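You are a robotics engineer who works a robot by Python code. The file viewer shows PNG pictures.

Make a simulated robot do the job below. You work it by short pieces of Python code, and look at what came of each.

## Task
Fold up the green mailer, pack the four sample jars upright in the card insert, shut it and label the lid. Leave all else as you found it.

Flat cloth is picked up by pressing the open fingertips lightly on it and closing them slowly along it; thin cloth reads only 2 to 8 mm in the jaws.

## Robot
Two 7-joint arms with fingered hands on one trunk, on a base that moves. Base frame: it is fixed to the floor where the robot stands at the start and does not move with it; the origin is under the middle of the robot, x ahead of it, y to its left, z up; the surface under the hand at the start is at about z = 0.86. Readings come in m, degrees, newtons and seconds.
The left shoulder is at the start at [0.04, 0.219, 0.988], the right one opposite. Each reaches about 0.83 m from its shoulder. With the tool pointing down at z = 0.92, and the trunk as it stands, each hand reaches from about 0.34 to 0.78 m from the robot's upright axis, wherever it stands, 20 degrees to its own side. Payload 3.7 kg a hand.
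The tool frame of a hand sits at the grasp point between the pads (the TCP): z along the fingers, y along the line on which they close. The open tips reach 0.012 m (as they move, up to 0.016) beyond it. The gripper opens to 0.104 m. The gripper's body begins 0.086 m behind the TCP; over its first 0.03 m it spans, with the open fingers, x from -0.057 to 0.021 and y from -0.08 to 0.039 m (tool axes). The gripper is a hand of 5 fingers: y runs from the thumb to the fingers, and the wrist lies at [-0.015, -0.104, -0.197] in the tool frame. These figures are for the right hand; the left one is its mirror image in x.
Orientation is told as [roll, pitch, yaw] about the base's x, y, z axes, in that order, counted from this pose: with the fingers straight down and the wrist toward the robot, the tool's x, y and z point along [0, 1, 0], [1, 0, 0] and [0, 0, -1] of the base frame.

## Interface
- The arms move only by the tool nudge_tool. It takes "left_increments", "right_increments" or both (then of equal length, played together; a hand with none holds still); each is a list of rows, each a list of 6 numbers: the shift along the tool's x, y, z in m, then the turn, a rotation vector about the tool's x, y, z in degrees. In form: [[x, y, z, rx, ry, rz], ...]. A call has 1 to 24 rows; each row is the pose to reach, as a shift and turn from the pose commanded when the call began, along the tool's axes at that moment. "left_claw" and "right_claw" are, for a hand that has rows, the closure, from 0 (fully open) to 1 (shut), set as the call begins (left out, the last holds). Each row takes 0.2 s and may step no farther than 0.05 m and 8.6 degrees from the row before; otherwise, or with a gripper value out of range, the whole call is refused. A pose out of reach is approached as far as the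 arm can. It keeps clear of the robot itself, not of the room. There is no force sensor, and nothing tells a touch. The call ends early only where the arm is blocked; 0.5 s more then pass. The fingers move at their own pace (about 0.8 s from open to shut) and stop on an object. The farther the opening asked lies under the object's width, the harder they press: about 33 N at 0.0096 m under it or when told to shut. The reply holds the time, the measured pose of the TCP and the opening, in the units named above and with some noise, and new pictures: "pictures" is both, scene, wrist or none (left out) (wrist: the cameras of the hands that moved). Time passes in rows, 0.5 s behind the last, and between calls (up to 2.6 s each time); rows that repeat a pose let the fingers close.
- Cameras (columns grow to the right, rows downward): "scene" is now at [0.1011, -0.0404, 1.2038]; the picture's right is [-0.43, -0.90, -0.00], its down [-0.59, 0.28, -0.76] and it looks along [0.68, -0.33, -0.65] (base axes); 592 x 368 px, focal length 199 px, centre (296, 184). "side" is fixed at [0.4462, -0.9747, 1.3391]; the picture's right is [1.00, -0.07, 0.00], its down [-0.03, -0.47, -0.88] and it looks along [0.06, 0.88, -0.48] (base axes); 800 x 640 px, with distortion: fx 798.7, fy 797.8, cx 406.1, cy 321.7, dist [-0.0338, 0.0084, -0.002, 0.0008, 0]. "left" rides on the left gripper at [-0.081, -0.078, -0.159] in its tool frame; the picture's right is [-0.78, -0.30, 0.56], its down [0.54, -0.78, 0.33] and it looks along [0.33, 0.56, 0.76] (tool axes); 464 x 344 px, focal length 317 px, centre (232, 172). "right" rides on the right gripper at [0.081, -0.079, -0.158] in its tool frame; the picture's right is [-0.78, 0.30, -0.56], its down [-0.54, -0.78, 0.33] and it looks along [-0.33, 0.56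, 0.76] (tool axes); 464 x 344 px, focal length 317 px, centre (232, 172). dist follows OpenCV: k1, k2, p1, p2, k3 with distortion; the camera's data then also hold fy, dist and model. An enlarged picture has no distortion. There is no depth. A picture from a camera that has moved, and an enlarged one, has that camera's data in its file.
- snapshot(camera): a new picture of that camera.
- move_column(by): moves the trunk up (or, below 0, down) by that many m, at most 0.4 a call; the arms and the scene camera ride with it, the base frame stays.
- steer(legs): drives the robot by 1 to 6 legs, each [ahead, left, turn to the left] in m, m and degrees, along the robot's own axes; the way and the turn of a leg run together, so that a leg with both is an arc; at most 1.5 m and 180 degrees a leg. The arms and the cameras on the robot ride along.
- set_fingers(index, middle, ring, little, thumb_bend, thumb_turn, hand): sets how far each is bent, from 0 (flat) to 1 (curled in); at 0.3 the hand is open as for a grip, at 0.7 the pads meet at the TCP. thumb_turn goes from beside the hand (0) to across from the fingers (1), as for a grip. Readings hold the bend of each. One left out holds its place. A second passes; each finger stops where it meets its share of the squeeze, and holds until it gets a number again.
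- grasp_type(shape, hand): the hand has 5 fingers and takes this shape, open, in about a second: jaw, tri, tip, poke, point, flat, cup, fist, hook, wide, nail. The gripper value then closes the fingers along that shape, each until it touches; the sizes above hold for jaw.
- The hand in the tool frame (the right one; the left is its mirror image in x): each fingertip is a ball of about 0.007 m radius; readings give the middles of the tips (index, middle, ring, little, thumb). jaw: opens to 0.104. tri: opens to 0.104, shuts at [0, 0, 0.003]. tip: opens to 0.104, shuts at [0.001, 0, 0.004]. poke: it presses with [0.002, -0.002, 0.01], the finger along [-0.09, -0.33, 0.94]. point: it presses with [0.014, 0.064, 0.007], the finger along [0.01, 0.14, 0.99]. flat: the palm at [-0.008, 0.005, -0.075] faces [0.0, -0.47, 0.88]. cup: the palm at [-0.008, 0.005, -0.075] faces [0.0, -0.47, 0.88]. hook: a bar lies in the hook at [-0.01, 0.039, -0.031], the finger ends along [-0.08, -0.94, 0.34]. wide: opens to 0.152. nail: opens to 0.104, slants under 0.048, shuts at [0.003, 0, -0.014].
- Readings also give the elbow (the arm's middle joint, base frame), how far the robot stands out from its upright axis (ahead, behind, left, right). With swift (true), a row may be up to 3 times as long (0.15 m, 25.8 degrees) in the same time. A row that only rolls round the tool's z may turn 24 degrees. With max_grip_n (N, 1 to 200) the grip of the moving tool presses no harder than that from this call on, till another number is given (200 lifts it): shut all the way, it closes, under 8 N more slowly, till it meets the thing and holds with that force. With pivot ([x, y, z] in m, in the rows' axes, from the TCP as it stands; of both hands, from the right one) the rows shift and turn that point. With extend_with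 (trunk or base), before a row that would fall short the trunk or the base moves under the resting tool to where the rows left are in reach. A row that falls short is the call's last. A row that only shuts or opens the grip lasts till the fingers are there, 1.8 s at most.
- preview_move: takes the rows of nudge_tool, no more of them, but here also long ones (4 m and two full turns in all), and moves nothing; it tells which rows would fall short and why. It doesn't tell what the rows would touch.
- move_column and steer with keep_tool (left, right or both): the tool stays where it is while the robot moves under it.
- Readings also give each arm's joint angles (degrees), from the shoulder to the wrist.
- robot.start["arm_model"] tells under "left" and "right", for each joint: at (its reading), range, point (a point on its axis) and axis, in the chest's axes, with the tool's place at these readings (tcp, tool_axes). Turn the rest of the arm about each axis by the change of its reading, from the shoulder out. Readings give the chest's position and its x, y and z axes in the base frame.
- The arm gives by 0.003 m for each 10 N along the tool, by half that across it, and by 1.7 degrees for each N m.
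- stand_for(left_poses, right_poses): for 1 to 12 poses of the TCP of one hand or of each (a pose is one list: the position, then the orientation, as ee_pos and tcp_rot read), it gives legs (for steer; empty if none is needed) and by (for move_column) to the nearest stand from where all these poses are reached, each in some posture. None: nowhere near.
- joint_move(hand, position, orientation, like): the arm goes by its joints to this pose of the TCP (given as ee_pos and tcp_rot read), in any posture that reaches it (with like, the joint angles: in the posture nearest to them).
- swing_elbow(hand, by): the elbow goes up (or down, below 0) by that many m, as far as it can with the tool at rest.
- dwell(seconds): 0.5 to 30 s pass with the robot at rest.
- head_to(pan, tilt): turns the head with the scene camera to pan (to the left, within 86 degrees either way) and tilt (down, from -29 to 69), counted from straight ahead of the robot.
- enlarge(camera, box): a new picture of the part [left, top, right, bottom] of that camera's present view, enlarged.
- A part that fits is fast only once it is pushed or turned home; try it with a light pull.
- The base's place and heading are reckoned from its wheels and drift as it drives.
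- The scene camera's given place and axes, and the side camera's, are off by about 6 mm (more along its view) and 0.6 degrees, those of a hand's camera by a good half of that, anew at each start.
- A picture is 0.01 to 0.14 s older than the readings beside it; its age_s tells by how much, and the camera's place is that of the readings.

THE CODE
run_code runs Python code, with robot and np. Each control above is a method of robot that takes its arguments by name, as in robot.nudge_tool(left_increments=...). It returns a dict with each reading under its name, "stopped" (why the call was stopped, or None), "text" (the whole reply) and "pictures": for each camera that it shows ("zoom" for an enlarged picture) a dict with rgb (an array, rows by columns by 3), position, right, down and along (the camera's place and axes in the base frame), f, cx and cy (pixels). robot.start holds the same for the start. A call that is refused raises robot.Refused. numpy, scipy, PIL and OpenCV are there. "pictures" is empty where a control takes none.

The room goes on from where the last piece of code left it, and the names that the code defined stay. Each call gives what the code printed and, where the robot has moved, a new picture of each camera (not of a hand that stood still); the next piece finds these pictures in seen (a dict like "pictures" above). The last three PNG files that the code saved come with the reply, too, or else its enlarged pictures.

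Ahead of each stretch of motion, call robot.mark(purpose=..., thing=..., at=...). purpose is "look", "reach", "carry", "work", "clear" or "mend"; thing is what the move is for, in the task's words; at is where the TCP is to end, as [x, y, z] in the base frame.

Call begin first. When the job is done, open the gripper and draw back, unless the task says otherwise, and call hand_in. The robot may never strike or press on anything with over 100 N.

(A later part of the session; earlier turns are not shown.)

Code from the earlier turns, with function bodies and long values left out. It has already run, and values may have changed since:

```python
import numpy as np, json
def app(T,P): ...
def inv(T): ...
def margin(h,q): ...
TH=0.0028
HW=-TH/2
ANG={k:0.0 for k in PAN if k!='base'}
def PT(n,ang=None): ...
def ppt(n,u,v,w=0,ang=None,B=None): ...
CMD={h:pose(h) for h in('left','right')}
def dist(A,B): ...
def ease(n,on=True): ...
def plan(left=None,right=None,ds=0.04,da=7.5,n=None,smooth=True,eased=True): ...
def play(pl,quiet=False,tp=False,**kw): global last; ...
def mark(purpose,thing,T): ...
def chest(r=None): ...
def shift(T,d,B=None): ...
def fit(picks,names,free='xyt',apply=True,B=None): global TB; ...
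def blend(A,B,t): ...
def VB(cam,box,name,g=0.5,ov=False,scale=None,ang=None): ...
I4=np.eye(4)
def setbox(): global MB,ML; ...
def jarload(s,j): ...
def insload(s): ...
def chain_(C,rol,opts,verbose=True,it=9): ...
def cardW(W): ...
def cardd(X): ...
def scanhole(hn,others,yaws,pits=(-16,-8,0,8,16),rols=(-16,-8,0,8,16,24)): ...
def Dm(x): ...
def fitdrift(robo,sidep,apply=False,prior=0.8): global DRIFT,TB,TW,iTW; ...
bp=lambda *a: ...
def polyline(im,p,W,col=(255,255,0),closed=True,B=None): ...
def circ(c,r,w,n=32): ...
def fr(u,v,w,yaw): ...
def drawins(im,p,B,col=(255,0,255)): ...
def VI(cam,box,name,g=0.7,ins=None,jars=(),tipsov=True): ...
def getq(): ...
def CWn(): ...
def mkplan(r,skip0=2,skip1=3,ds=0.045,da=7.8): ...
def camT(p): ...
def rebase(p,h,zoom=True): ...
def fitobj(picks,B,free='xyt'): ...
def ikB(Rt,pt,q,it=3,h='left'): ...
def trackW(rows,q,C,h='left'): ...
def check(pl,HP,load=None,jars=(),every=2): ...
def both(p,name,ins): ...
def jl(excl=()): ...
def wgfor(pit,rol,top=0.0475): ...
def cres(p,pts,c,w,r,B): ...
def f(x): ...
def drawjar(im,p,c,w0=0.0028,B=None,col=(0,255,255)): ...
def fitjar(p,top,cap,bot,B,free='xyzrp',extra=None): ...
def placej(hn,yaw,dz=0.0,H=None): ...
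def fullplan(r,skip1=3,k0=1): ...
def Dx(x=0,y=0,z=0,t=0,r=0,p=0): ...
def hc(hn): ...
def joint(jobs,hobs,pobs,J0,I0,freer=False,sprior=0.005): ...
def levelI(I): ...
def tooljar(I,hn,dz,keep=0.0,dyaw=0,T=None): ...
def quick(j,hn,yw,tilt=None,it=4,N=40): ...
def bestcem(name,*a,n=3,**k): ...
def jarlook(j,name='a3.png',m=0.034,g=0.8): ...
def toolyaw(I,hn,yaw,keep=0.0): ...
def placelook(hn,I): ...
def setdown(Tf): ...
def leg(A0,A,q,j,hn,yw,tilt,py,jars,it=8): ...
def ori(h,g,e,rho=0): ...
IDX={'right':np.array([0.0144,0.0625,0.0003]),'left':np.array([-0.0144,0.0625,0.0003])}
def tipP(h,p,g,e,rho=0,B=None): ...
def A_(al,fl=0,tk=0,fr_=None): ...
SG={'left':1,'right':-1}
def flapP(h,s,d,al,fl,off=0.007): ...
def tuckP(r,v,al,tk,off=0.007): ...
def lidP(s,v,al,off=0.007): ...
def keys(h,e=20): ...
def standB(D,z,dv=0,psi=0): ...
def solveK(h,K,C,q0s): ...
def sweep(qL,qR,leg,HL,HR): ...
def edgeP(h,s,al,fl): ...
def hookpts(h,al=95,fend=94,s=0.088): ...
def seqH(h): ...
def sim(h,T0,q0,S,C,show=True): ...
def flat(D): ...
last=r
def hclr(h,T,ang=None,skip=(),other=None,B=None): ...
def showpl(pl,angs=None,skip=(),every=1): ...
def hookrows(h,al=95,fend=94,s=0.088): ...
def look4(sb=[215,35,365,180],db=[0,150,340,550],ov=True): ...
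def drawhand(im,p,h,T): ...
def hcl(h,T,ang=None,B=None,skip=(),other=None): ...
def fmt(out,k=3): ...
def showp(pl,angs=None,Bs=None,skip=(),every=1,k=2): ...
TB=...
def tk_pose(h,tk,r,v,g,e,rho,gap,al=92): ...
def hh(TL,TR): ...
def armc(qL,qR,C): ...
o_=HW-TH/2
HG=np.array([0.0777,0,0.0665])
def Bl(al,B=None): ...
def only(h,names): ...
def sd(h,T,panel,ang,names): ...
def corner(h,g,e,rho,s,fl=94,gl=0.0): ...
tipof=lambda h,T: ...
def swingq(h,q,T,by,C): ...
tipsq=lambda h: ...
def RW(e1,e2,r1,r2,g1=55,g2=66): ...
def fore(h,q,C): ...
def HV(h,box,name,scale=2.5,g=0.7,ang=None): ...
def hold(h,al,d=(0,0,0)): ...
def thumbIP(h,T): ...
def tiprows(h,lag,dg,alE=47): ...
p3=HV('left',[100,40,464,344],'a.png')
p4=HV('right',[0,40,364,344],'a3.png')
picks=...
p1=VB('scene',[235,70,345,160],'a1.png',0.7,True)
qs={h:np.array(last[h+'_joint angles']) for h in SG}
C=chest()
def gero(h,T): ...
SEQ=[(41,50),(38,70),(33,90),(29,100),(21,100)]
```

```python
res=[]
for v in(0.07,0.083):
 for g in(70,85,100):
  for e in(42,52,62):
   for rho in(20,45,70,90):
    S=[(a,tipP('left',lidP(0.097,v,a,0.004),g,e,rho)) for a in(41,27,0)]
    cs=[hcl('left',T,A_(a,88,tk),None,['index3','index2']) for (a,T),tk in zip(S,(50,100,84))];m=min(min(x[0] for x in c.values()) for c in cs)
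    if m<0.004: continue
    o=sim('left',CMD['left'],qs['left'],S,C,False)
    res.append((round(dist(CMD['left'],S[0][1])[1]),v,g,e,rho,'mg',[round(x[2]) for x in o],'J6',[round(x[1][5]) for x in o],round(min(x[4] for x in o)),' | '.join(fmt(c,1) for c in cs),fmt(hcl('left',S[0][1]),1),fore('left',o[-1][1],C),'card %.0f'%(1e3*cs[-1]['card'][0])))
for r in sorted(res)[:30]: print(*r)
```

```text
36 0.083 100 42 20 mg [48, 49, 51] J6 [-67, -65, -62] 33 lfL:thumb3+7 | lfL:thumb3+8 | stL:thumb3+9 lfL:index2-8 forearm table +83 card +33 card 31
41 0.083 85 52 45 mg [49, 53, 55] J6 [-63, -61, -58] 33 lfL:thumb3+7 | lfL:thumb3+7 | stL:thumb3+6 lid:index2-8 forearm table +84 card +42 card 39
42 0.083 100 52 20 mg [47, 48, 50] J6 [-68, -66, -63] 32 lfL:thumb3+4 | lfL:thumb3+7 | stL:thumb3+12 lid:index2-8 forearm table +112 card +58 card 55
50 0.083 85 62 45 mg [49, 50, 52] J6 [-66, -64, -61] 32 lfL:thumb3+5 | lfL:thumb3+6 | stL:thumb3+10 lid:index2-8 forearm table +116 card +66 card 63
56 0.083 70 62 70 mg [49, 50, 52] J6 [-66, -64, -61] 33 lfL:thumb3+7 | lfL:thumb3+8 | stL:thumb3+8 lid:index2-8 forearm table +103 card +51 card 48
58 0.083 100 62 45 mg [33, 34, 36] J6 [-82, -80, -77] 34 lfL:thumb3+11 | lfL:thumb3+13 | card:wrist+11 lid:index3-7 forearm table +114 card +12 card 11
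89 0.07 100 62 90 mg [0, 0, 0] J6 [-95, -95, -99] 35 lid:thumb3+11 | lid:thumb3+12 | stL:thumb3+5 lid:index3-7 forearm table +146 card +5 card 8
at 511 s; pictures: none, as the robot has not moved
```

```python
def withtip(h,T,p):
    T=T.copy();T[:3,3]=app(TB,np.array(p,float))-T[:3,:3]@IDX[h];return T
OL=(90,52,42);NL=0.0035
def Lp(a,s=0.097,v=0.083,off=NL): return tipP('left',lidP(s,v,a,off),*OL)
Lw=[withtip('left',blend(CMD['left'],Lp(41),t),lidP(s,v,a,off)) for t,a,s,v,off in[(0.25,47,0.0855,0.0885,0.0028),(0.6,44.5,0.09,0.086,0.003)]]+[Lp(41)]
nrm=(inv(TB)@Bl(48))[:3,0]
def Rp(a,tk,off=0.007,r=0.042,v=0.008): return tipP('right',tuckP(r,v,a,tk,off),42,np.interp(tk,[50,100],[41,24]),25)
Rw=[shift(CMD['right'],np.array([0,-0.011,0])+0.003*nrm),tipP('right',[0.018,-0.114,0.163],64,26,30),tipP('right',[-0.02,-0.10,0.197],56,34,28),tipP('right',[-0.058,-0.03,0.183],45,40,25),Rp(41,50,0.013)]
pl=plan(left=Lw,right=Rw,ds=0.016,da=5);N=len(pl['left'])
def alL(T):
    p=tipof('left',T)-HG;return np.degrees(np.arctan2(p[2],-p[0])-np.arcsin((NL+0.0014)/np.hypot(p[0],p[2])))
Q=showp(pl,[A_(alL(T),88,49) for T in pl['left']],skip=['index3'],k=3);print([round(alL(T),1) for T in pl['left']])
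plT=pl;sv=dict(CMD);CMD['left']=pl['left'][-1];CMD['right']=pl['right'][-1]
SEQ=[(40,58),(38.5,70),(36,82),(33.5,93),(31,101)]
pl2=plan(left=[Lp(a) for a,_ in SEQ],right=[Rp(a,tk) for a,tk in SEQ],ds=0.008,da=3.5);CMD.update(sv)
for h in SG:
    Q2=trackW(pl2[h],Q[h][-1],C,h);print(h,len(Q2),[round(margin(h,q).min()) for q in Q2],np.round(Q2[:,5]).astype(int))
for a,tk in SEQ+[(26,101),(21,100)]: print(a,tk,'tuck tip',np.round(tuckP(0.062,0,a,tk,0),4),'finger',np.round(tipof('right',Rp(a,tk)),4),fmt(hcl('right',Rp(a,tk),A_(a,88,tk),None,['index3'],('left',Lp(a)))))
```

```text
0 l [0.024 0.089 0.131] mg48 J6 -31 lfL:index2-2 lid:index2-0 swL:middle2+21 | r [ 0.029 -0.095  0.135] mg50 J6 -18 lfR:thumb2+3 lid:index2+5 stR:middle2+26 | 
1 l [0.024 0.089 0.131] mg49 J6 -33 lfL:index2-2 lid:index2-0 swL:middle2+24 | r [ 0.029 -0.104  0.141] mg47 J6 -24 lfR:thumb2+12 lid:index2+16 tuck:thumb3+33 | 
2 l [0.023 0.089 0.132] mg50 J6 -36 lfL:index2-2 lid:index2-0 swL:middle2+28 | r [ 0.023 -0.112  0.154] mg42 J6 -33 lfR:thumb2+19 lid:thumb3+23 tuck:thumb3+29 | 
3 l [0.023 0.089 0.132] mg51 J6 -38 lfL:index2-2 lid:index2-1 swL:middle2+31 | r [ 0.016 -0.114  0.166] mg38 J6 -41 lid:thumb3+24 lfR:thumb3+24 tuck:thumb2+28 | 
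4 l [0.022 0.088 0.132] mg51 J6 -41 lfL:index2-2 lid:index2-1 tuck:thumb3+34 | r [ 0.006 -0.113  0.178] mg33 J6 -49 tuck:thumb2+23 lid:thumb3+27 lfR:index2+28 | 
5 l [0.021 0.088 0.132] mg52 J6 -43 lfL:index2-1 lid:index2-1 tuck:thumb3+33 | r [-0.006 -0.109  0.19 ] mg29 J6 -57 tuck:thumb2+22 lid:index2+29 lfR:index2+33 | 
6 l [0.02  0.087 0.132] mg52 J6 -46 lfL:index2-1 lid:index2-1 tuck:thumb3+31 | r [-0.016 -0.103  0.196] mg25 J6 -64 tuck:thumb2+25 lid:index2+33 lfR:index2+39 | 
7 l [0.019 0.087 0.133] mg53 J6 -48 lfL:index2-1 lid:index2-1 tuck:thumb3+30 | r [-0.024 -0.096  0.196] mg23 J6 -69 tuck:thumb2+25 lid:index2+34 lfR:index2+40 | 
8 l [0.018 0.086 0.133] mg53 J6 -51 lid:index2-1 lfL:index2-1 tuck:thumb3+29 | r [-0.031 -0.086  0.195] mg22 J6 -74 tuck:middle1+22 lid:index2+35 lfR:index2+42 | 
9 l [0.016 0.086 0.133] mg53 J6 -53 lid:index2-1 lfL:index2-0 tuck:thumb3+27 | r [-0.038 -0.074  0.193] mg21 J6 -78 tuck:middle1+17 lid:index2+38 lfR:index2+46 | 
10 l [0.015 0.085 0.133] mg54 J6 -55 lid:index2-0 lfL:index2+0 tuck:thumb3+26 | r [-0.045 -0.06   0.19 ] mg21 J6 -82 tuck:middle1+17 lid:index2+41 lfR:index2+54 | 
11 l [0.014 0.085 0.133] mg54 J6 -58 lid:index2-0 lfL:index2+1 tuck:thumb3+25 | r [-0.051 -0.046  0.187] mg22 J6 -86 tuck:middle1+19 lid:index2+44 lfR:index2+64 | 
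12 l [0.012 0.084 0.133] mg54 J6 -60 lid:index2+0 lfL:index2+2 tuck:thumb3+23 | r [-0.057 -0.032  0.184] mg23 J6 -89 tuck:middle1+23 lid:index2+47 lfR:index2+74 | 
13 l [0.011 0.084 0.133] mg53 J6 -62 lid:index2+1 lfL:index2+2 tuck:thumb3+22 | r [-0.062 -0.019  0.18 ] mg24 J6 -91 tuck:index2+25 lid:index2+49 lfR:index2+85 | 
14 l [0.009 0.083 0.134] mg50 J6 -65 lid:index2+2 lfL:index2+3 tuck:thumb3+20 | r [-0.067 -0.006  0.174] mg22 J6 -92 tuck:index2+21 lid:index2+50 fw:little1+93 | 
15 l [0.008 0.083 0.134] mg49 J6 -66 lid:index2+2 lfL:index2+4 tuck:thumb3+19 | r [-0.07   0.003  0.168] mg21 J6 -93 tuck:index2+17 lid:index2+51 fw:ring1+91 | 
16 l [0.008 0.083 0.134] mg48 J6 -67 lid:index2+3 lfL:index2+4 tuck:thumb3+19 | r [-0.071  0.008  0.166] mg21 J6 -93 tuck:index2+15 lid:index2+51 fw:ring1+90 | 
{'left': array([ 61,  30, -33,  63,  99, -67, -24]), 'right': array([ 41,  -2, -46, 116, -20, -93,  85])}
[np.float64(47.0), np.float64(46.9), np.float64(46.8), np.float64(46.6), np.float64(46.4), np.float64(46.0), np.float64(45.6), np.float64(45.2), np.float64(44.6), np.float64(44.1), np.float64(43.6), np.float64(43.1), np.float64(42.6), np.float64(42.1), np.float64(41.6), np.float64(41.2), np.float64(41.0)]
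left 11 [48, 48, 48, 48, 49, 49, 49, 49, 49, 49, 49] [-67 -67 -67 -67 -66 -66 -66 -66 -66 -66 -66]
right 11 [21, 22, 23, 24, 25, 26, 27, 27, 28, 28, 28] [-92 -90 -87 -84 -81 -77 -74 -71 -68 -66 -65]
40 58 tuck tip [-0.0887  0.      0.1385] finger [-0.0719  0.008   0.1513] tuck:index2+11 lid:index2+47 fw:ring1+76
38.5 70 tuck tip [-0.0852  0.      0.1223] finger [-0.0718  0.008   0.1387] tuck:index2+13 lid:index2+46 fw:ring1+64
36 82 tuck tip [-0.0794  0.      0.105 ] finger [-0.0705  0.008   0.1243] tuck:index2+14 lid:index2+44 fw:ring1+51
33.5 93 tuck tip [-0.0715  0.      0.0909] finger [-0.0674  0.008   0.1117] tuck:index2+14 fw:middle1+41 lid:index2+42
31 101 tuck tip [-0.0646  0.      0.0807] finger [-0.0643  0.008   0.1019] tuck:index2+14 fw:middle1+33 lid:index2+40
26 101 tuck tip [-0.0653  0.      0.0682] finger [-0.0668  0.008   0.0894] tuck:index2+14 fw:index2+21 table:little2+35
21 100 tuck tip [-0.0659  0.      0.056 ] finger [-0.069  0.008  0.077] fw:index2+11 tuck:index2+14 table:little2+23
at 511 s; pictures: none, as the robot has not moved
```

```python
mark('reach','tuck flap of the lid',plT['right'][-1]);play(plT)
ANG.update(A_(41,88,49));p3=HV('left',[100,40,464,344],'a.png');p1=VB('scene',[230,60,350,165],'a1.png',0.7,True);p2=VB('side',[30,230,390,580],'a2.png',0.6,True)
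```

```text
t=515.4 stop=None chest z 1.102
 left [-0.0294  0.1242  0.1033] rpy [-30.5 -24.2 -35.2] err(mm,deg) [-0.2 -0.4  1.5] [-0.2  0.3 -0. ] gap 0.0961 point q [ 61.  30. -32.  64.  99. -68. -24.] elb [-0.37  0.34  0.12]
 right [-0.1275  0.0306  0.1375] rpy [ 46.4 -18.9 -31. ] err(mm,deg) [-2.8  2.5  1.3] [ 0.  -0.4  0. ] gap 0.0000 point q [ 48.   3. -53. 116. -15. -97.  94.] elb [-0.35 -0.25  0.03]
at 515 s; pictures: scene, right, left, side, a.png, a1.png, a2.png
```

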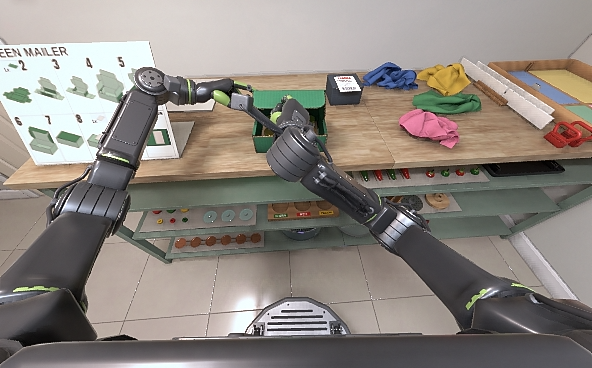

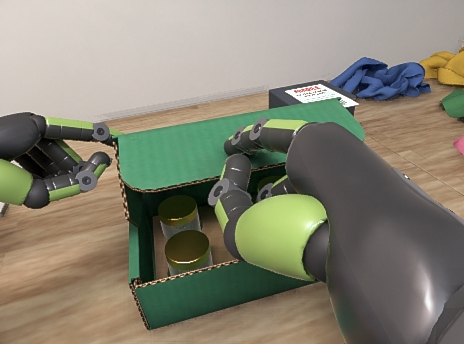

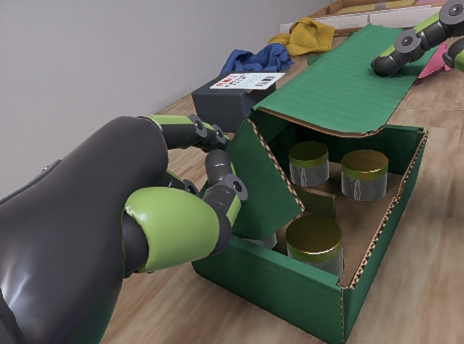

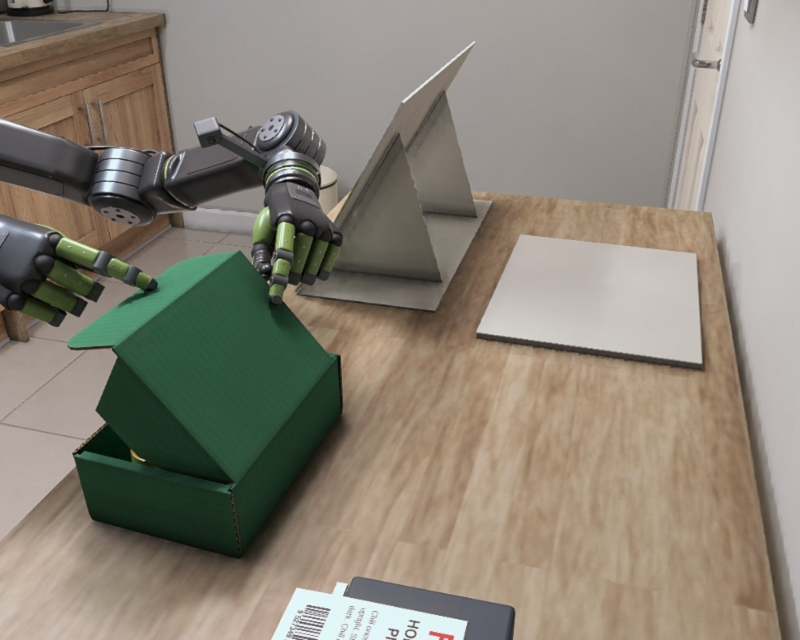

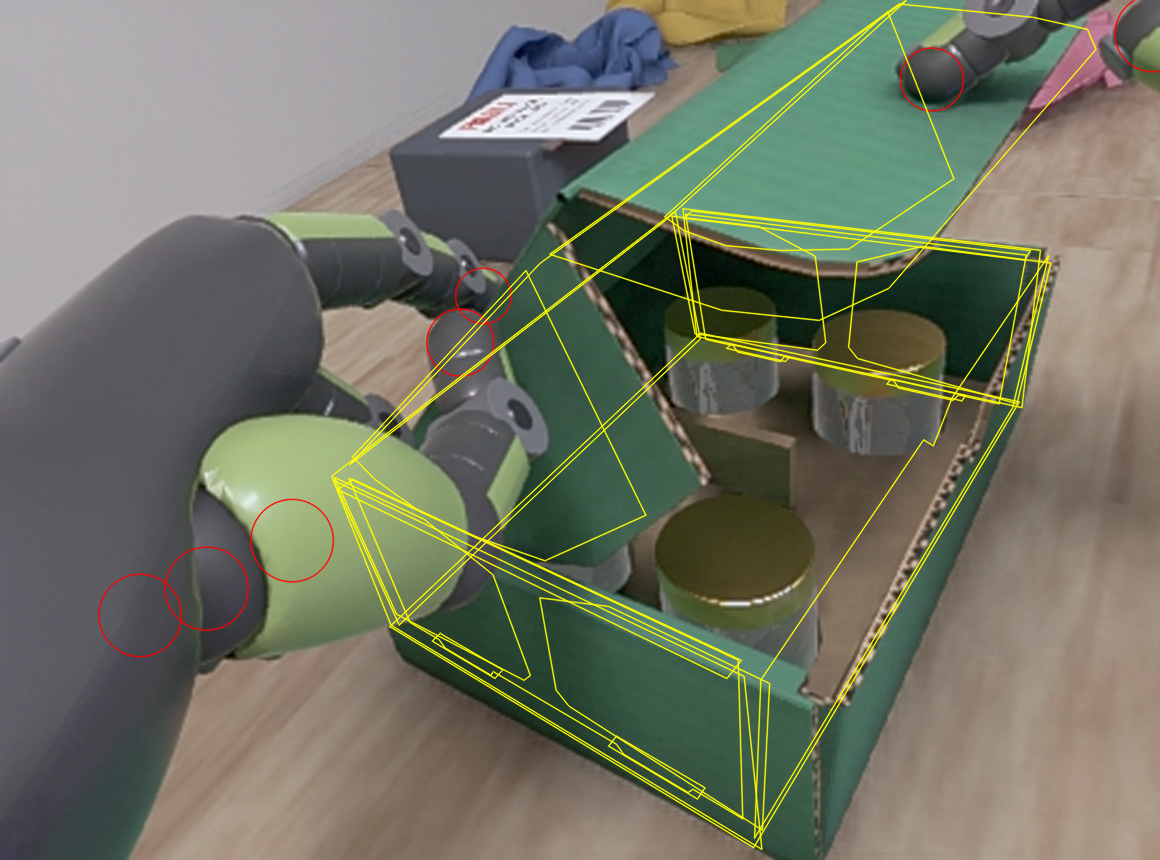

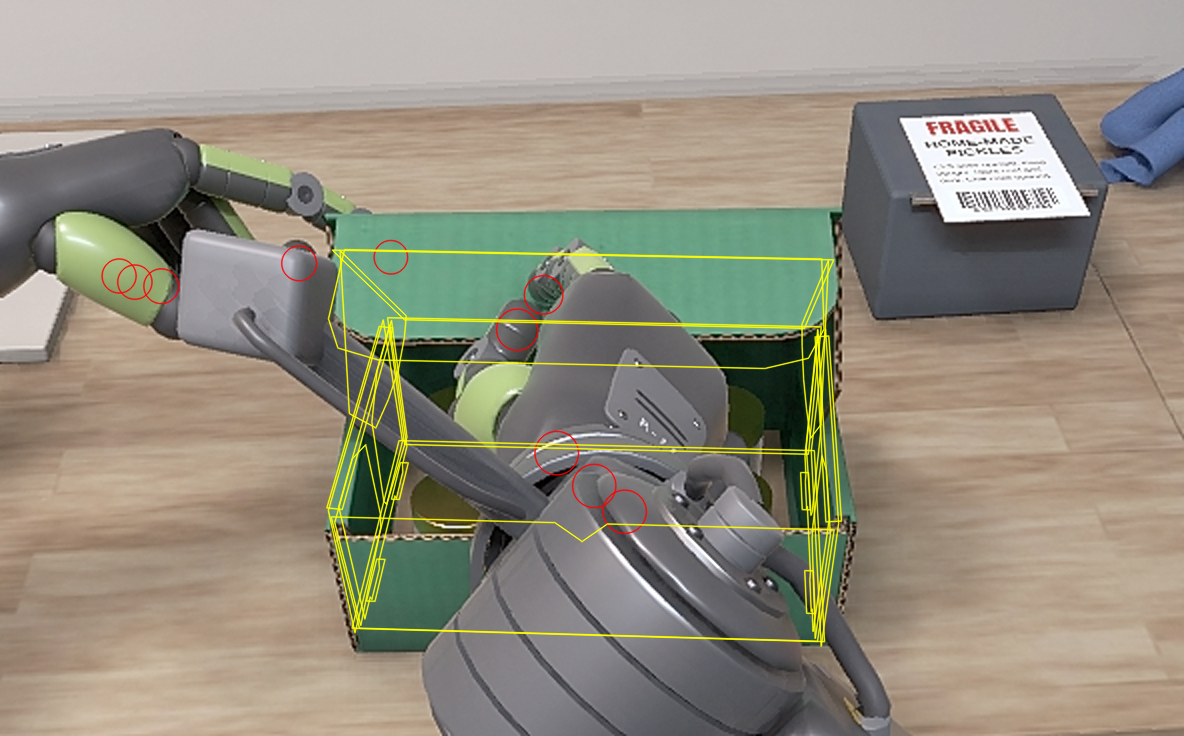

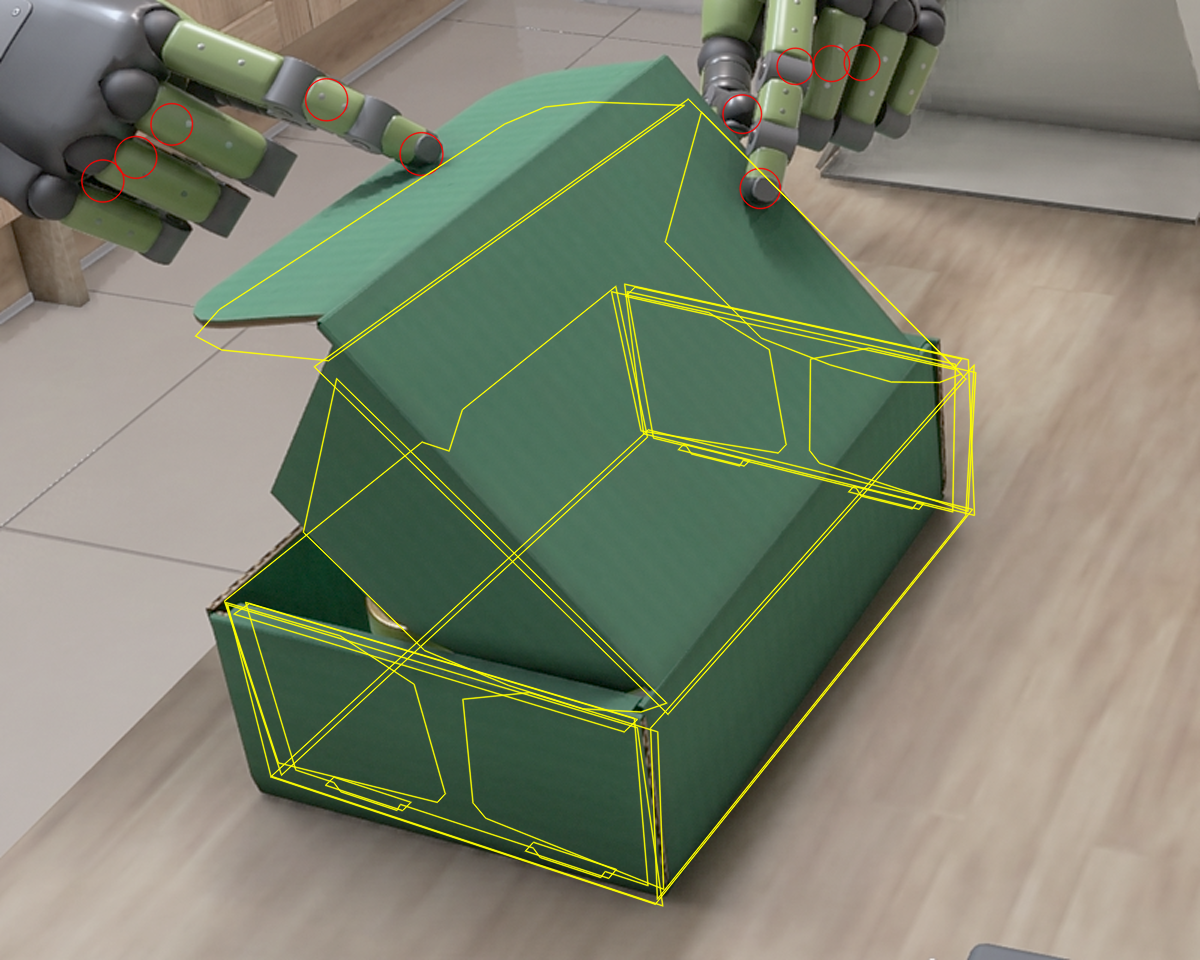

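```python
picks=[(p1,327,214,'lid',0.2796,0.0971,o_),(p1,843,208,'lid',0.2796,-0.0971,o_),(p1,333,535,'fw',-0.1397,0.1051,HW),(p1,846,526,'fw',-0.1397,-0.1051,HW),(p1,358,649,'fw',-0.0717,0.1051,o_),(p1,828,644,'fw',-0.0717,-0.1051,o_),(p1,383,338,'tuck',0.3416,0.0707,HW),(p1,780,336,'tuck',0.3416,-0.0707,HW),
(p3,558,195,'lid',0.2796,0.0971,o_),(p3,706,482,'lfL',0.2523,0.1561,HW),(p3,590,567,'lfL',0.2022,0.1561,HW),(p3,843,700,'fw',-0.1397,0.1051,HW),
(p2,666,56,'lid',0.2796,0.0971,o_),(p2,320,322,'lid',0.2796,-0.0971,HW),(p2,272,492,'lfR',0.2523,-0.1561,o_),(p2,939,341,'bw',0.1399,0.1051,o_),(p2,209,612,'swR',-0.0732,-0.1768,o_),(p2,260,791,'swR',-0.0732,-0.1081,o_)]
T_,a_=fit(picks,['lid','lfL','lfR','tuck'],apply=True);setbox()
for h in SG: print(h,np.round(tipof(h,CMD[h]),4),np.round(app(inv(Bl(95-ANG['lid']))@CMD[h],IDX[h]),4),fmt(hcl(h,CMD[h]),3))
_=VB('side',[110,420,270,540],'b1.png',0.5,False);_=VB('left',[200,120,440,300],'b2.png',0.5,False);_=VB('scene',[300,90,340,145],'b3.png',0.5,False)
```

```text
base {'x': np.float64(-0.0112), 'y': np.float64(0.001), 't': np.float64(4.4824)} in TW [-0.0187 -0.0445 -3.3198] {'lid': 46.9, 'lfL': 87.4, 'lfR': 83.8, 'tuck': 59.6} res mm [-1.1  2.  -2.8  0.2  0.7  5.6 -0.2  4.3  1.8  5.8 -0.4  2.7  1.3  0.8 -0.3 -1.5 -2.4  0.7 -2.3 -0.2 -0.4 -1.5  4.4  1.   2.1  1.3  3.6  2.6  1.6  4.3  0.4  2.1 -1.6  1.3 -3.7 -0.9]
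left [0.0253 0.0803 0.1339] [0.0836 0.0803 0.1517] lid:index3-2 lfL:index2+5 tuck:thumb3+29
right [-0.0595  0.0117  0.1658] [0.0417 0.0117 0.2321] tuck:index3-4 lid:index3+36 fw:ring1+85
at 515 s; pictures: b1.png, b2.png, b3.png
```

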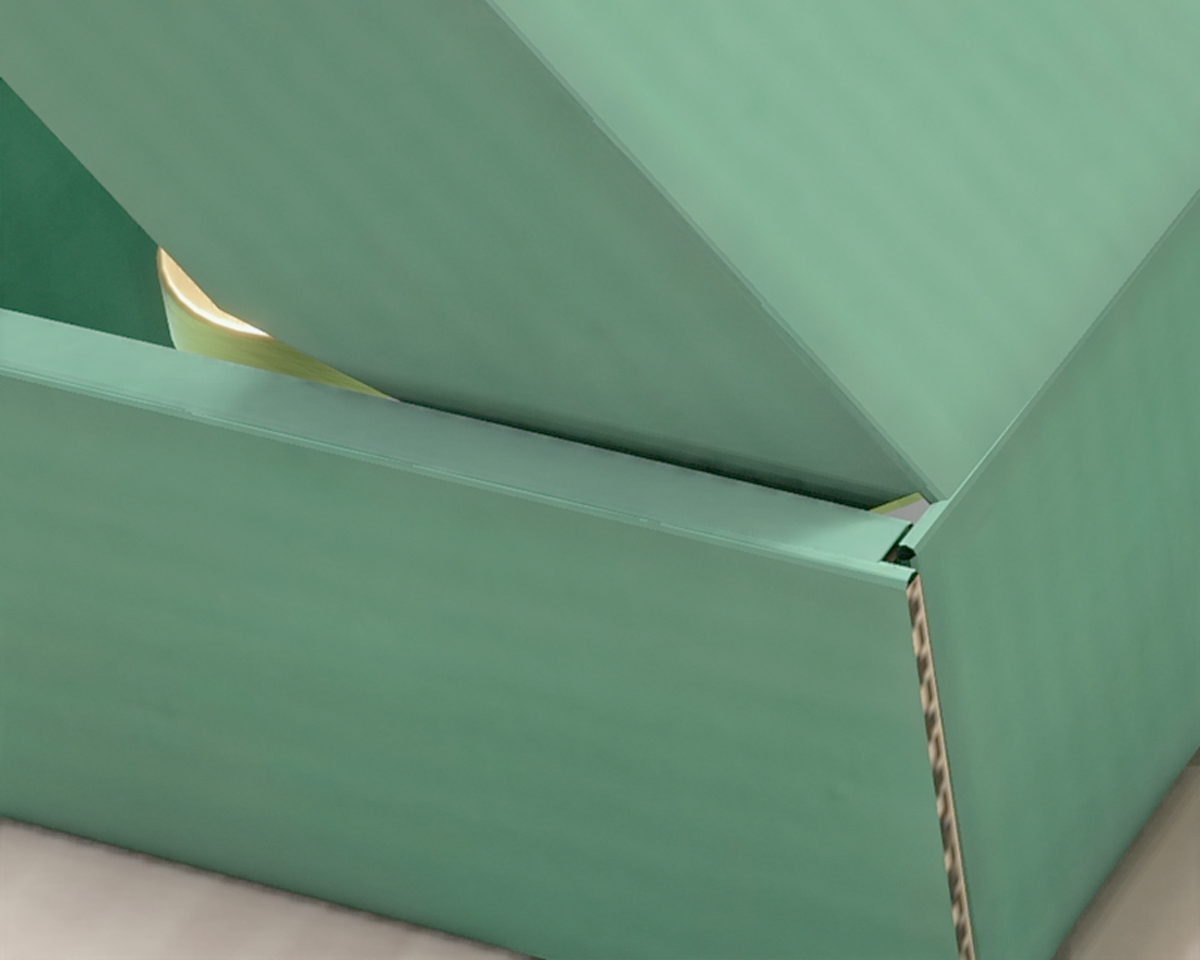

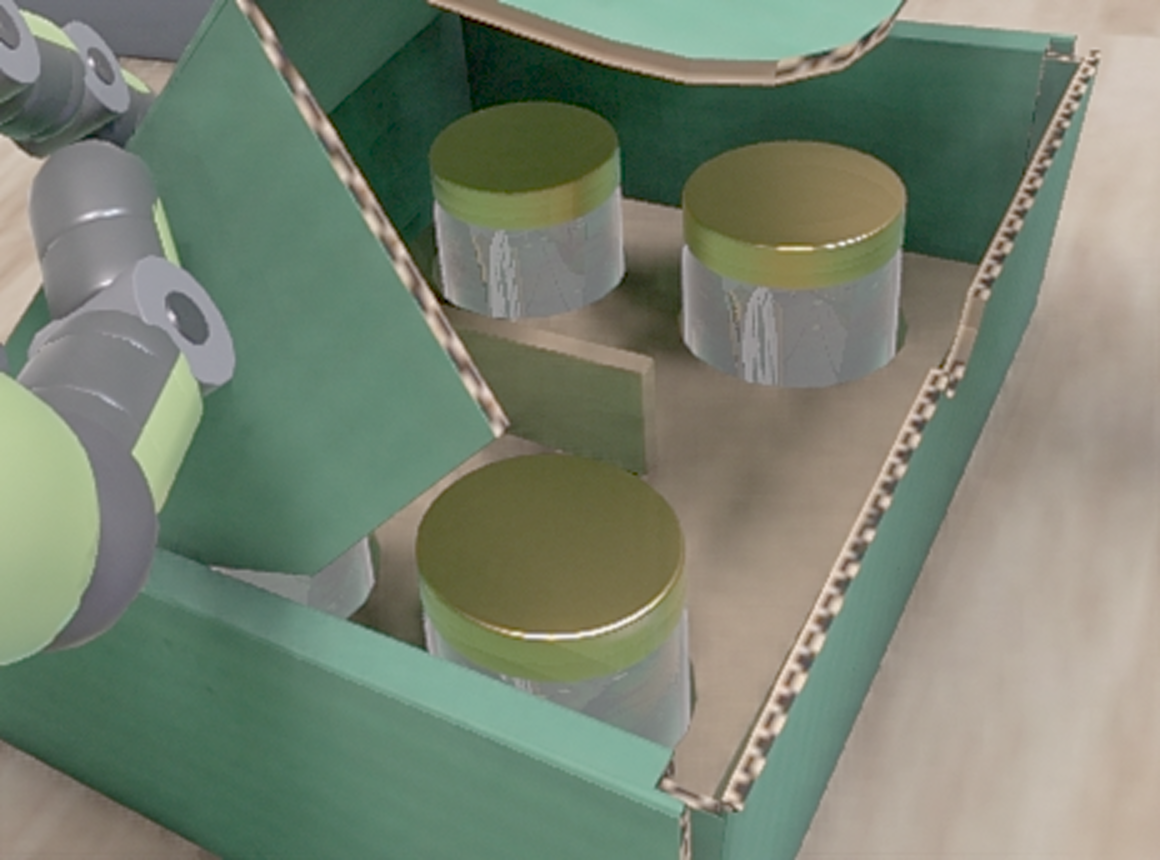

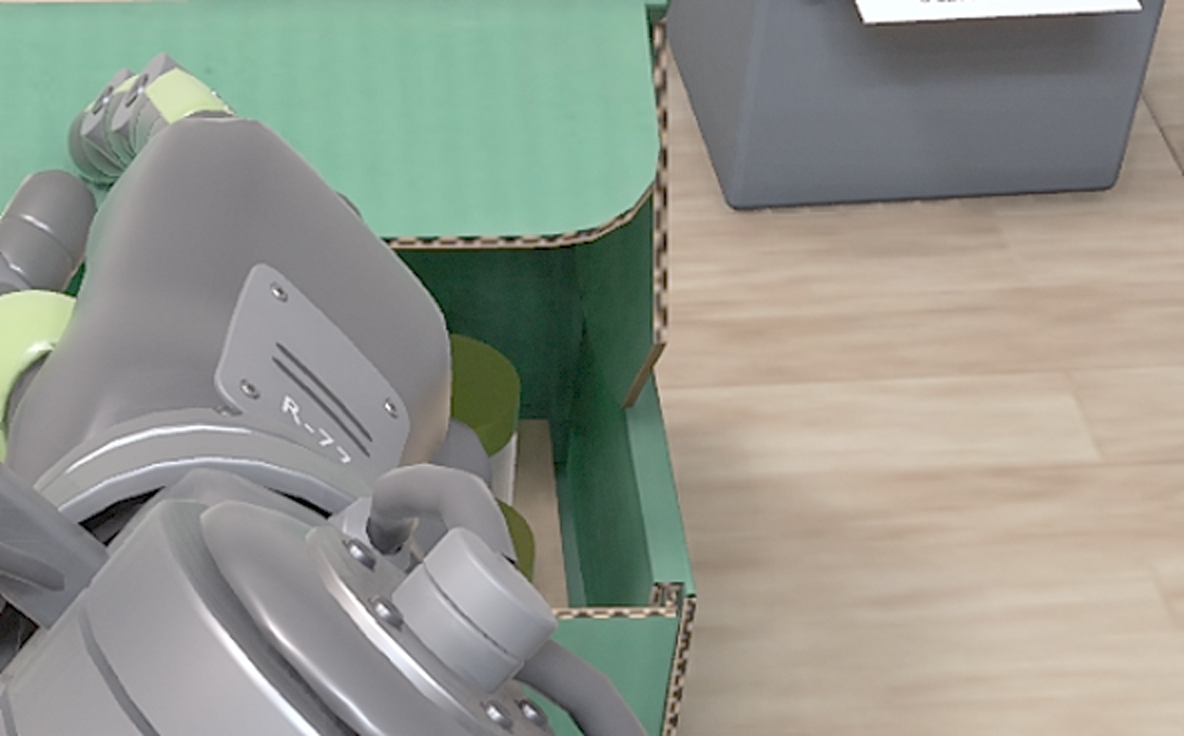

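```python
def lidco(h,T,al):
    L=app(inv(TB@PT('lid',A_(al)))@T,IDX[h]);return L[0]-0.1399,L[1],HW-TH/2-L[2]
def tuckco(h,T,al,tk):
    L=app(inv(TB@PT('tuck',A_(al,90,tk)))@T,IDX[h]);return L[0]-0.2796,L[1],HW-TH/2-L[2]
a0=95-ANG['lid'];t0=ANG['tuck'];sL,vL,nL=lidco('left',CMD['left'],a0);rR,vR,nR=tuckco('right',CMD['right'],a0,t0);print(a0,t0,sL,vL,nL,rR,vR,nR,gero('left',CMD['left']),gero('right',CMD['right']))
TL0=CMD['left'].copy();gR,eR,rhoR=gero('right',CMD['right'])
def Lp(a): return withtip('left',TL0,lidP(sL-0.007*np.radians(a0-a),vL,a,nL))
def Rp(a,tk,dn=0):
    t=(tk-t0)/(101-t0);return tipP('right',tuckP(rR-0.005*t,vR,a,tk,nR+0.001*t+dn),gR,eR-17*t,rhoR)
SEQ=[(45,70),(41,81),(36.5,92),(32,102)]
pl=plan(left=[Lp(a) for a,_ in SEQ],right=[Rp(a,tk) for a,tk in SEQ],ds=0.007,da=3.5);N=len(pl['left'])
Q=showp(pl,[A_(np.interp(t,[0,1],[a0,32]),88,np.interp(t,[0,1],[t0,102])) for t in ease(N,True)],skip=['index3'],every=3)
mark('work','tuck the front flap in and close the lid',pl['right'][-1]);play(pl)
ANG.update(A_(32,87,101));p3=HV('left',[150,60,464,344],'a.png');p4=HV('right',[60,60,400,344],'a3.png');p2=VB('side',[30,230,390,580],'a2.png',0.6,True)
```

```text
48.149661283207045 59.58171160914829 0.08513867299671768 0.08027272833937915 0.004475746437239168 0.04408286467564332 0.011690437832578626 0.002667281717794238 [94.5 52.  42. ] [37.5 41.  25. ]
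0 l [0.025 0.08  0.133] mg48 J6 -67 lid:index2+3 lfL:index2+5 | r [-0.06   0.012  0.163] mg20 J6 -95 tuck:index2+7 lid:index2+48 | 
3 l [0.02  0.08  0.128] mg49 J6 -66 lid:index2+4 lfL:index2+6 | r [-0.062  0.012  0.146] mg26 J6 -89 tuck:index2+10 lid:index2+44 | 
6 l [0.015 0.08  0.123] mg49 J6 -66 lid:index2+5 lfL:index2+6 | r [-0.062  0.012  0.129] mg28 J6 -81 tuck:index2+12 lid:index2+40 | 
9 l [0.012 0.08  0.118] mg50 J6 -65 lid:index2+5 lfL:index2+7 | r [-0.06   0.012  0.112] mg31 J6 -74 tuck:index2+12 fw:middle1+34 | 
11 l [0.01  0.08  0.116] mg50 J6 -65 lid:index2+6 lfL:index2+7 | r [-0.059  0.012  0.106] mg33 J6 -72 tuck:index2+12 fw:middle1+29 | 
{'left': array([ 56,  32, -32,  69,  99, -65, -23]), 'right': array([ 34,  10, -60, 111, -37, -72, 117])}
t=518.2 stop=None chest z 1.103
 left [-0.0236  0.1245  0.0849] rpy [-30.7 -24.3 -39.8] err(mm,deg) [-0.5 -0.1  1.4] [-0.4  0.3 -0.2] gap 0.0961 point q [ 56.  32. -31.  68.  99. -66. -23.] elb [-0.35  0.37  0.1 ]
 right [-0.1059  0.0453  0.0723] rpy [ 64.5 -23.1 -42.1] err(mm,deg) [-3.5  3.3  2.7] [-0.1 -0.4 -0.1] gap 0.0961 point q [ 34.  10. -60. 111. -38. -72. 117.] elb [-0.42 -0.26 -0.02]
at 518 s; pictures: scene, right, left, side, a.png, a3.png, a2.png
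```

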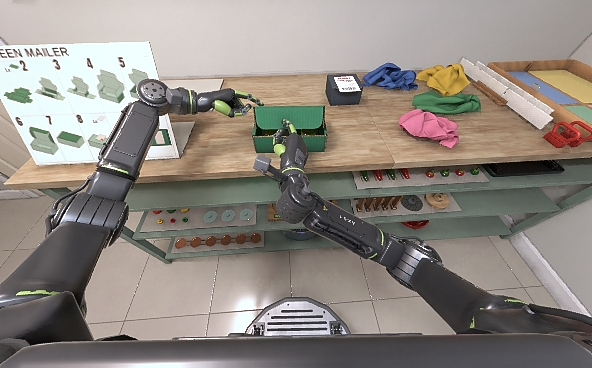

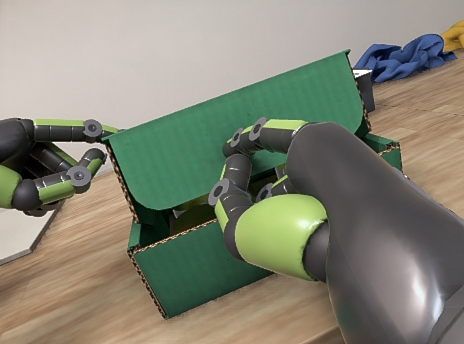

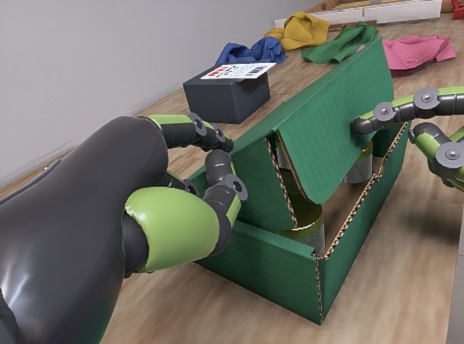

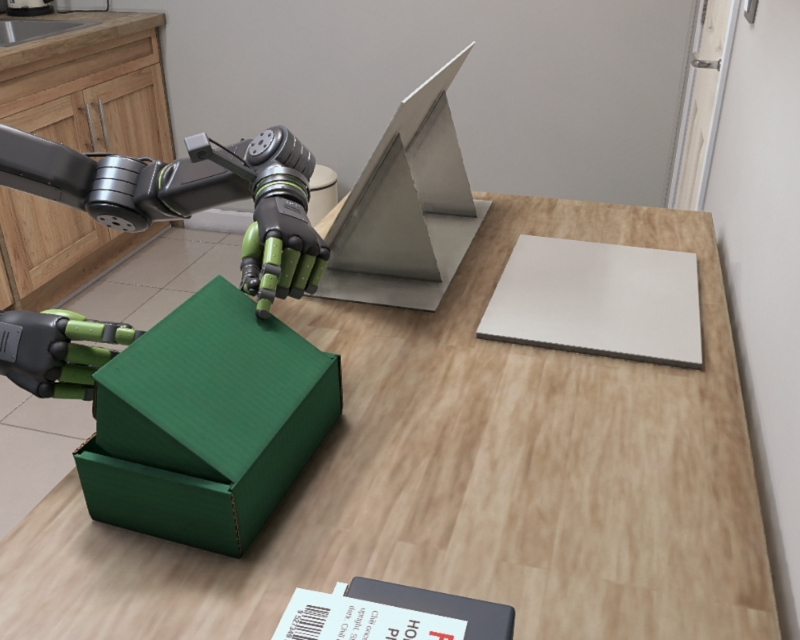

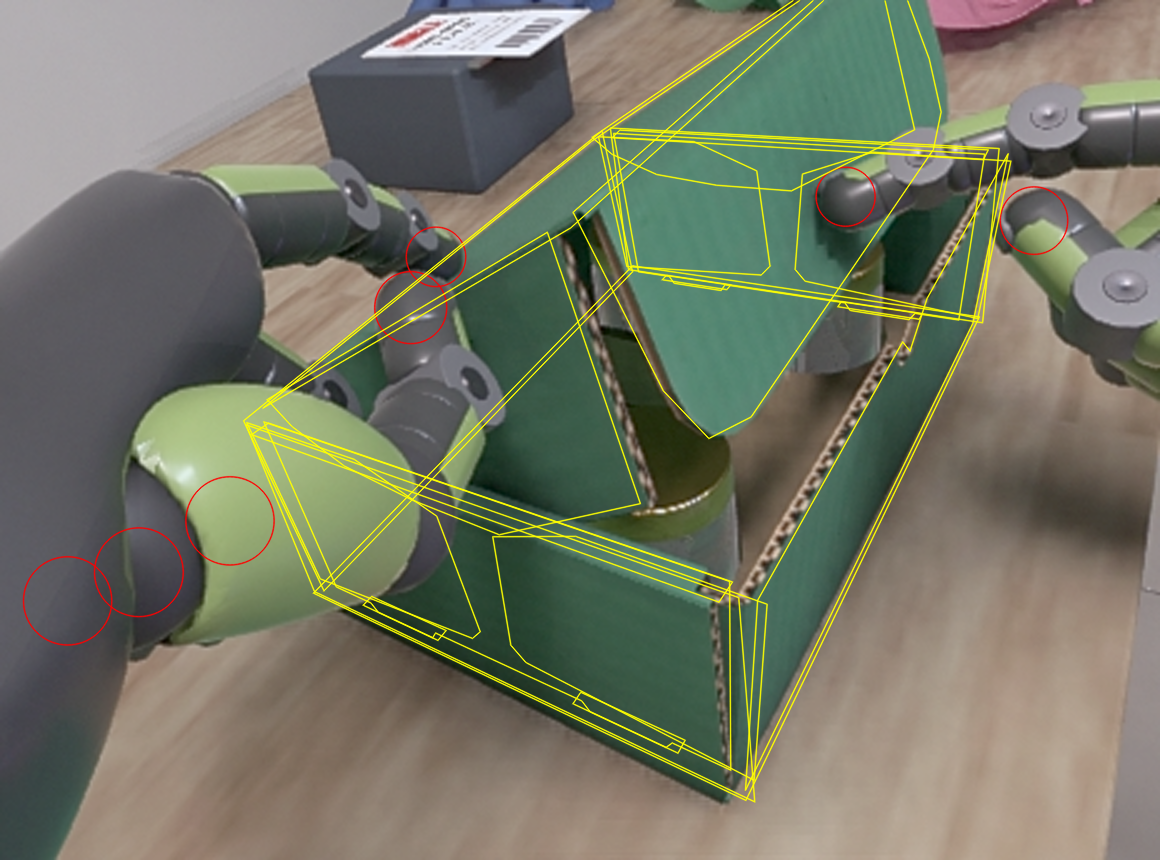

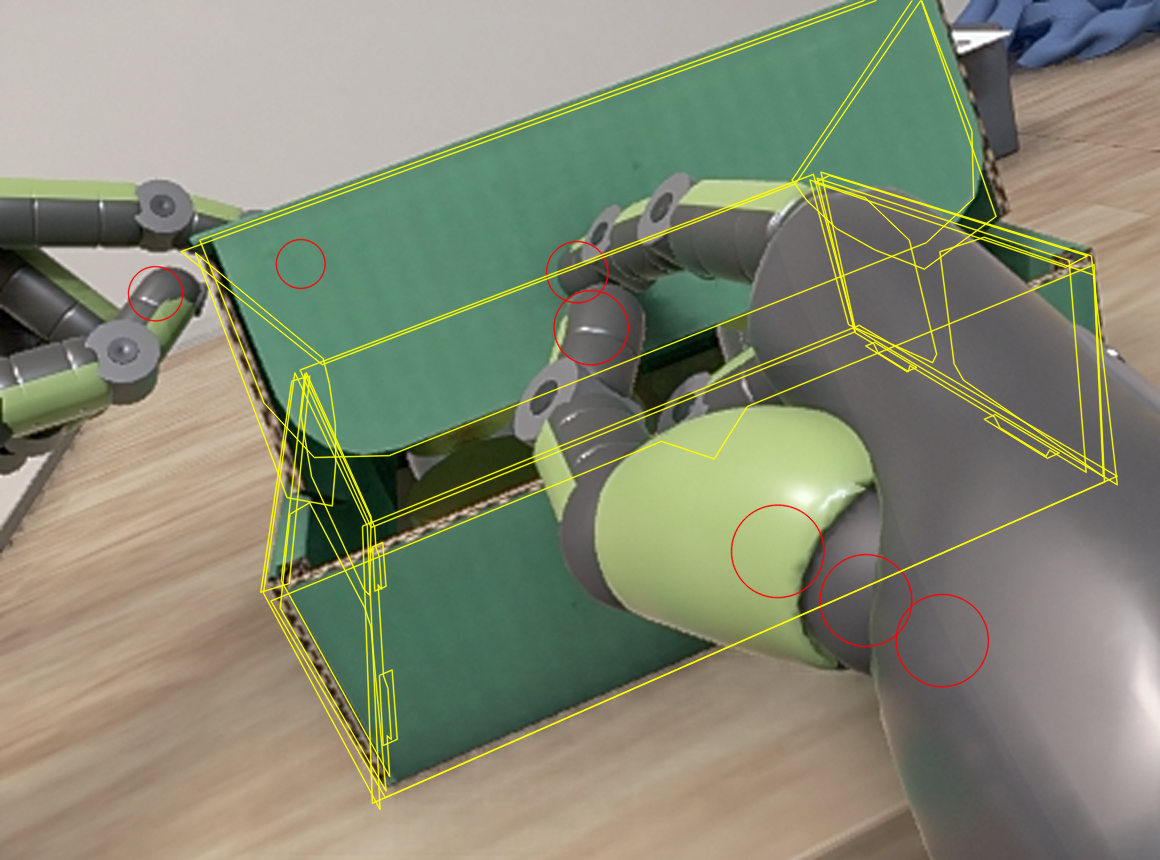

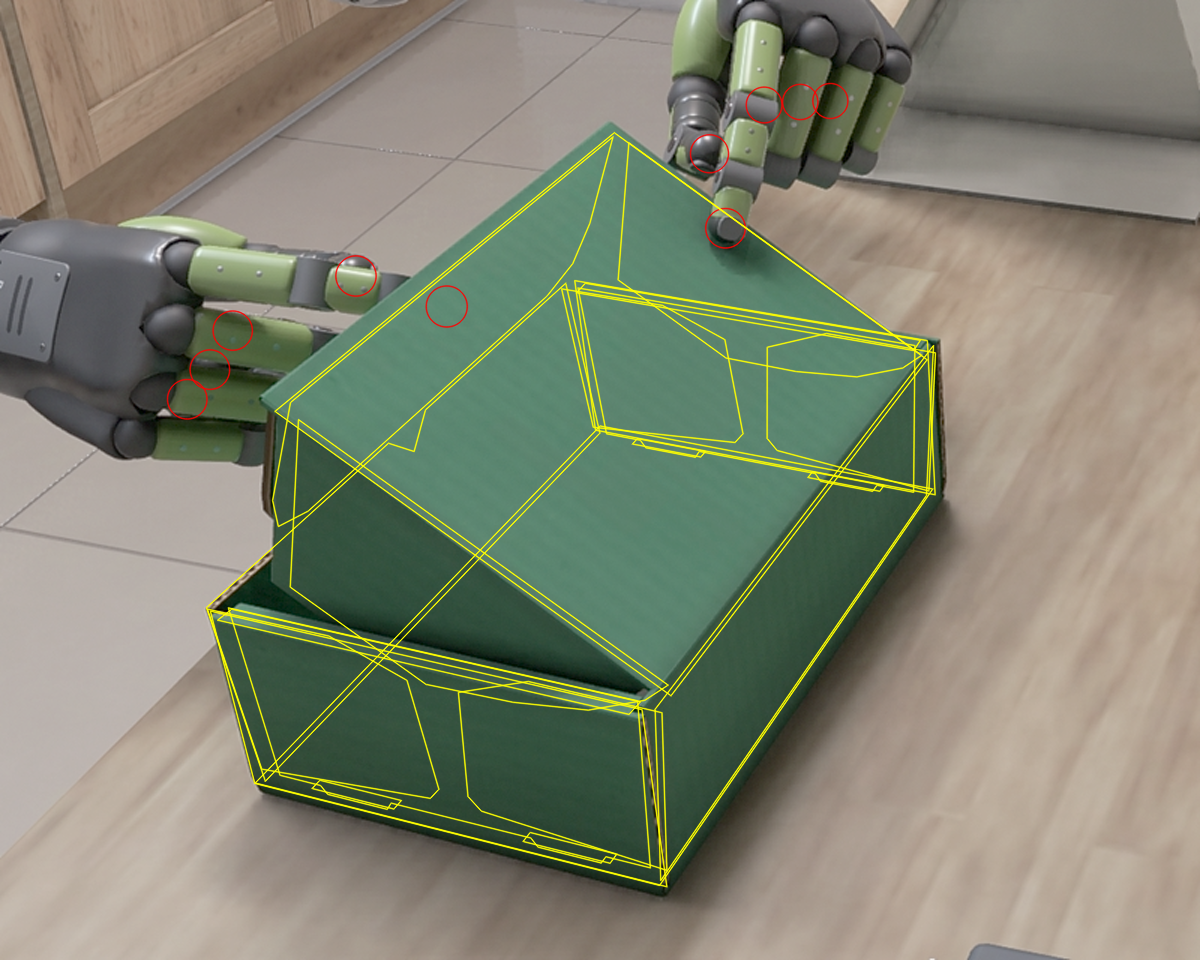

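```python
def RpB(a,tk,dr=0): 
    T=Rp(a,tk);return withtip('right',T,tuckP(rR-0.005+dr,vR,a,tk,nR+0.001))
pl=plan(left=[Lp(a) for a in(28,24,20.5)],right=[RpB(28,101.5),RpB(24,101),RpB(20.5,100.5)],ds=0.006,da=3.5);N=len(pl['left'])
Q=showp(pl,[A_(np.interp(t,[0,1],[32,20.5]),88,101) for t in ease(N,True)],skip=['index3'],every=2,k=3)
play(pl)
ANG.update(A_(21,87,100));p3=HV('left',[150,60,464,344],'a.png');p4=HV('right',[60,60,400,344],'a3.png');p2=VB('side',[30,230,390,580],'a2.png',0.6,True)
```

```text
0 l [0.01  0.08  0.114] mg50 J6 -65 lid:index2+6 lfL:index2+7 tuck:thumb3+29 | r [-0.06   0.012  0.103] mg33 J6 -71 tuck:index2+11 fw:middle1+29 lid:index2+36 | 
2 l [0.007 0.08  0.109] mg50 J6 -65 lid:index2+6 lfL:index2+8 tuck:thumb3+29 | r [-0.062  0.012  0.094] mg34 J6 -70 tuck:index2+12 fw:index2+24 lid:index2+35 | 
4 l [0.004 0.08  0.104] mg51 J6 -64 lid:index2+7 lfL:index2+8 tuck:thumb3+30 | r [-0.064  0.012  0.083] mg34 J6 -70 tuck:index2+12 fw:index2+15 table:little1+30 | 
6 l [0.003 0.08  0.101] mg51 J6 -64 lid:index2+7 lfL:index2+8 tuck:thumb3+30 | r [-0.065  0.012  0.078] mg34 J6 -69 fw:index2+10 tuck:index2+12 table:little1+25 | 
{'left': array([ 54,  32, -31,  70,  99, -64, -24]), 'right': array([ 31,  11, -61, 109, -40, -69, 120])}
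t=520.1 stop=None chest z 1.099
 left [-0.0313  0.1254  0.0699] rpy [-30.6 -24.3 -39.8] err(mm,deg) [-1.   0.8  1.3] [-0.3  0.3 -0.2] gap 0.0000 point q [ 54.  34. -33.  71. 101. -64. -24.] elb [-0.36  0.38  0.1 ]
 right [-0.1105  0.0461  0.0438] rpy [ 63.6 -22.8 -41.7] err(mm,deg) [-1.7  4.3  1.8] [-0.1 -0.1 -0.1] gap 0.0961 point q [ 32.  11. -62. 110. -40. -71. 120.] elb [-0.43 -0.27 -0.03]
at 520 s; pictures: scene, right, left, side, a.png, a3.png, a2.png
```

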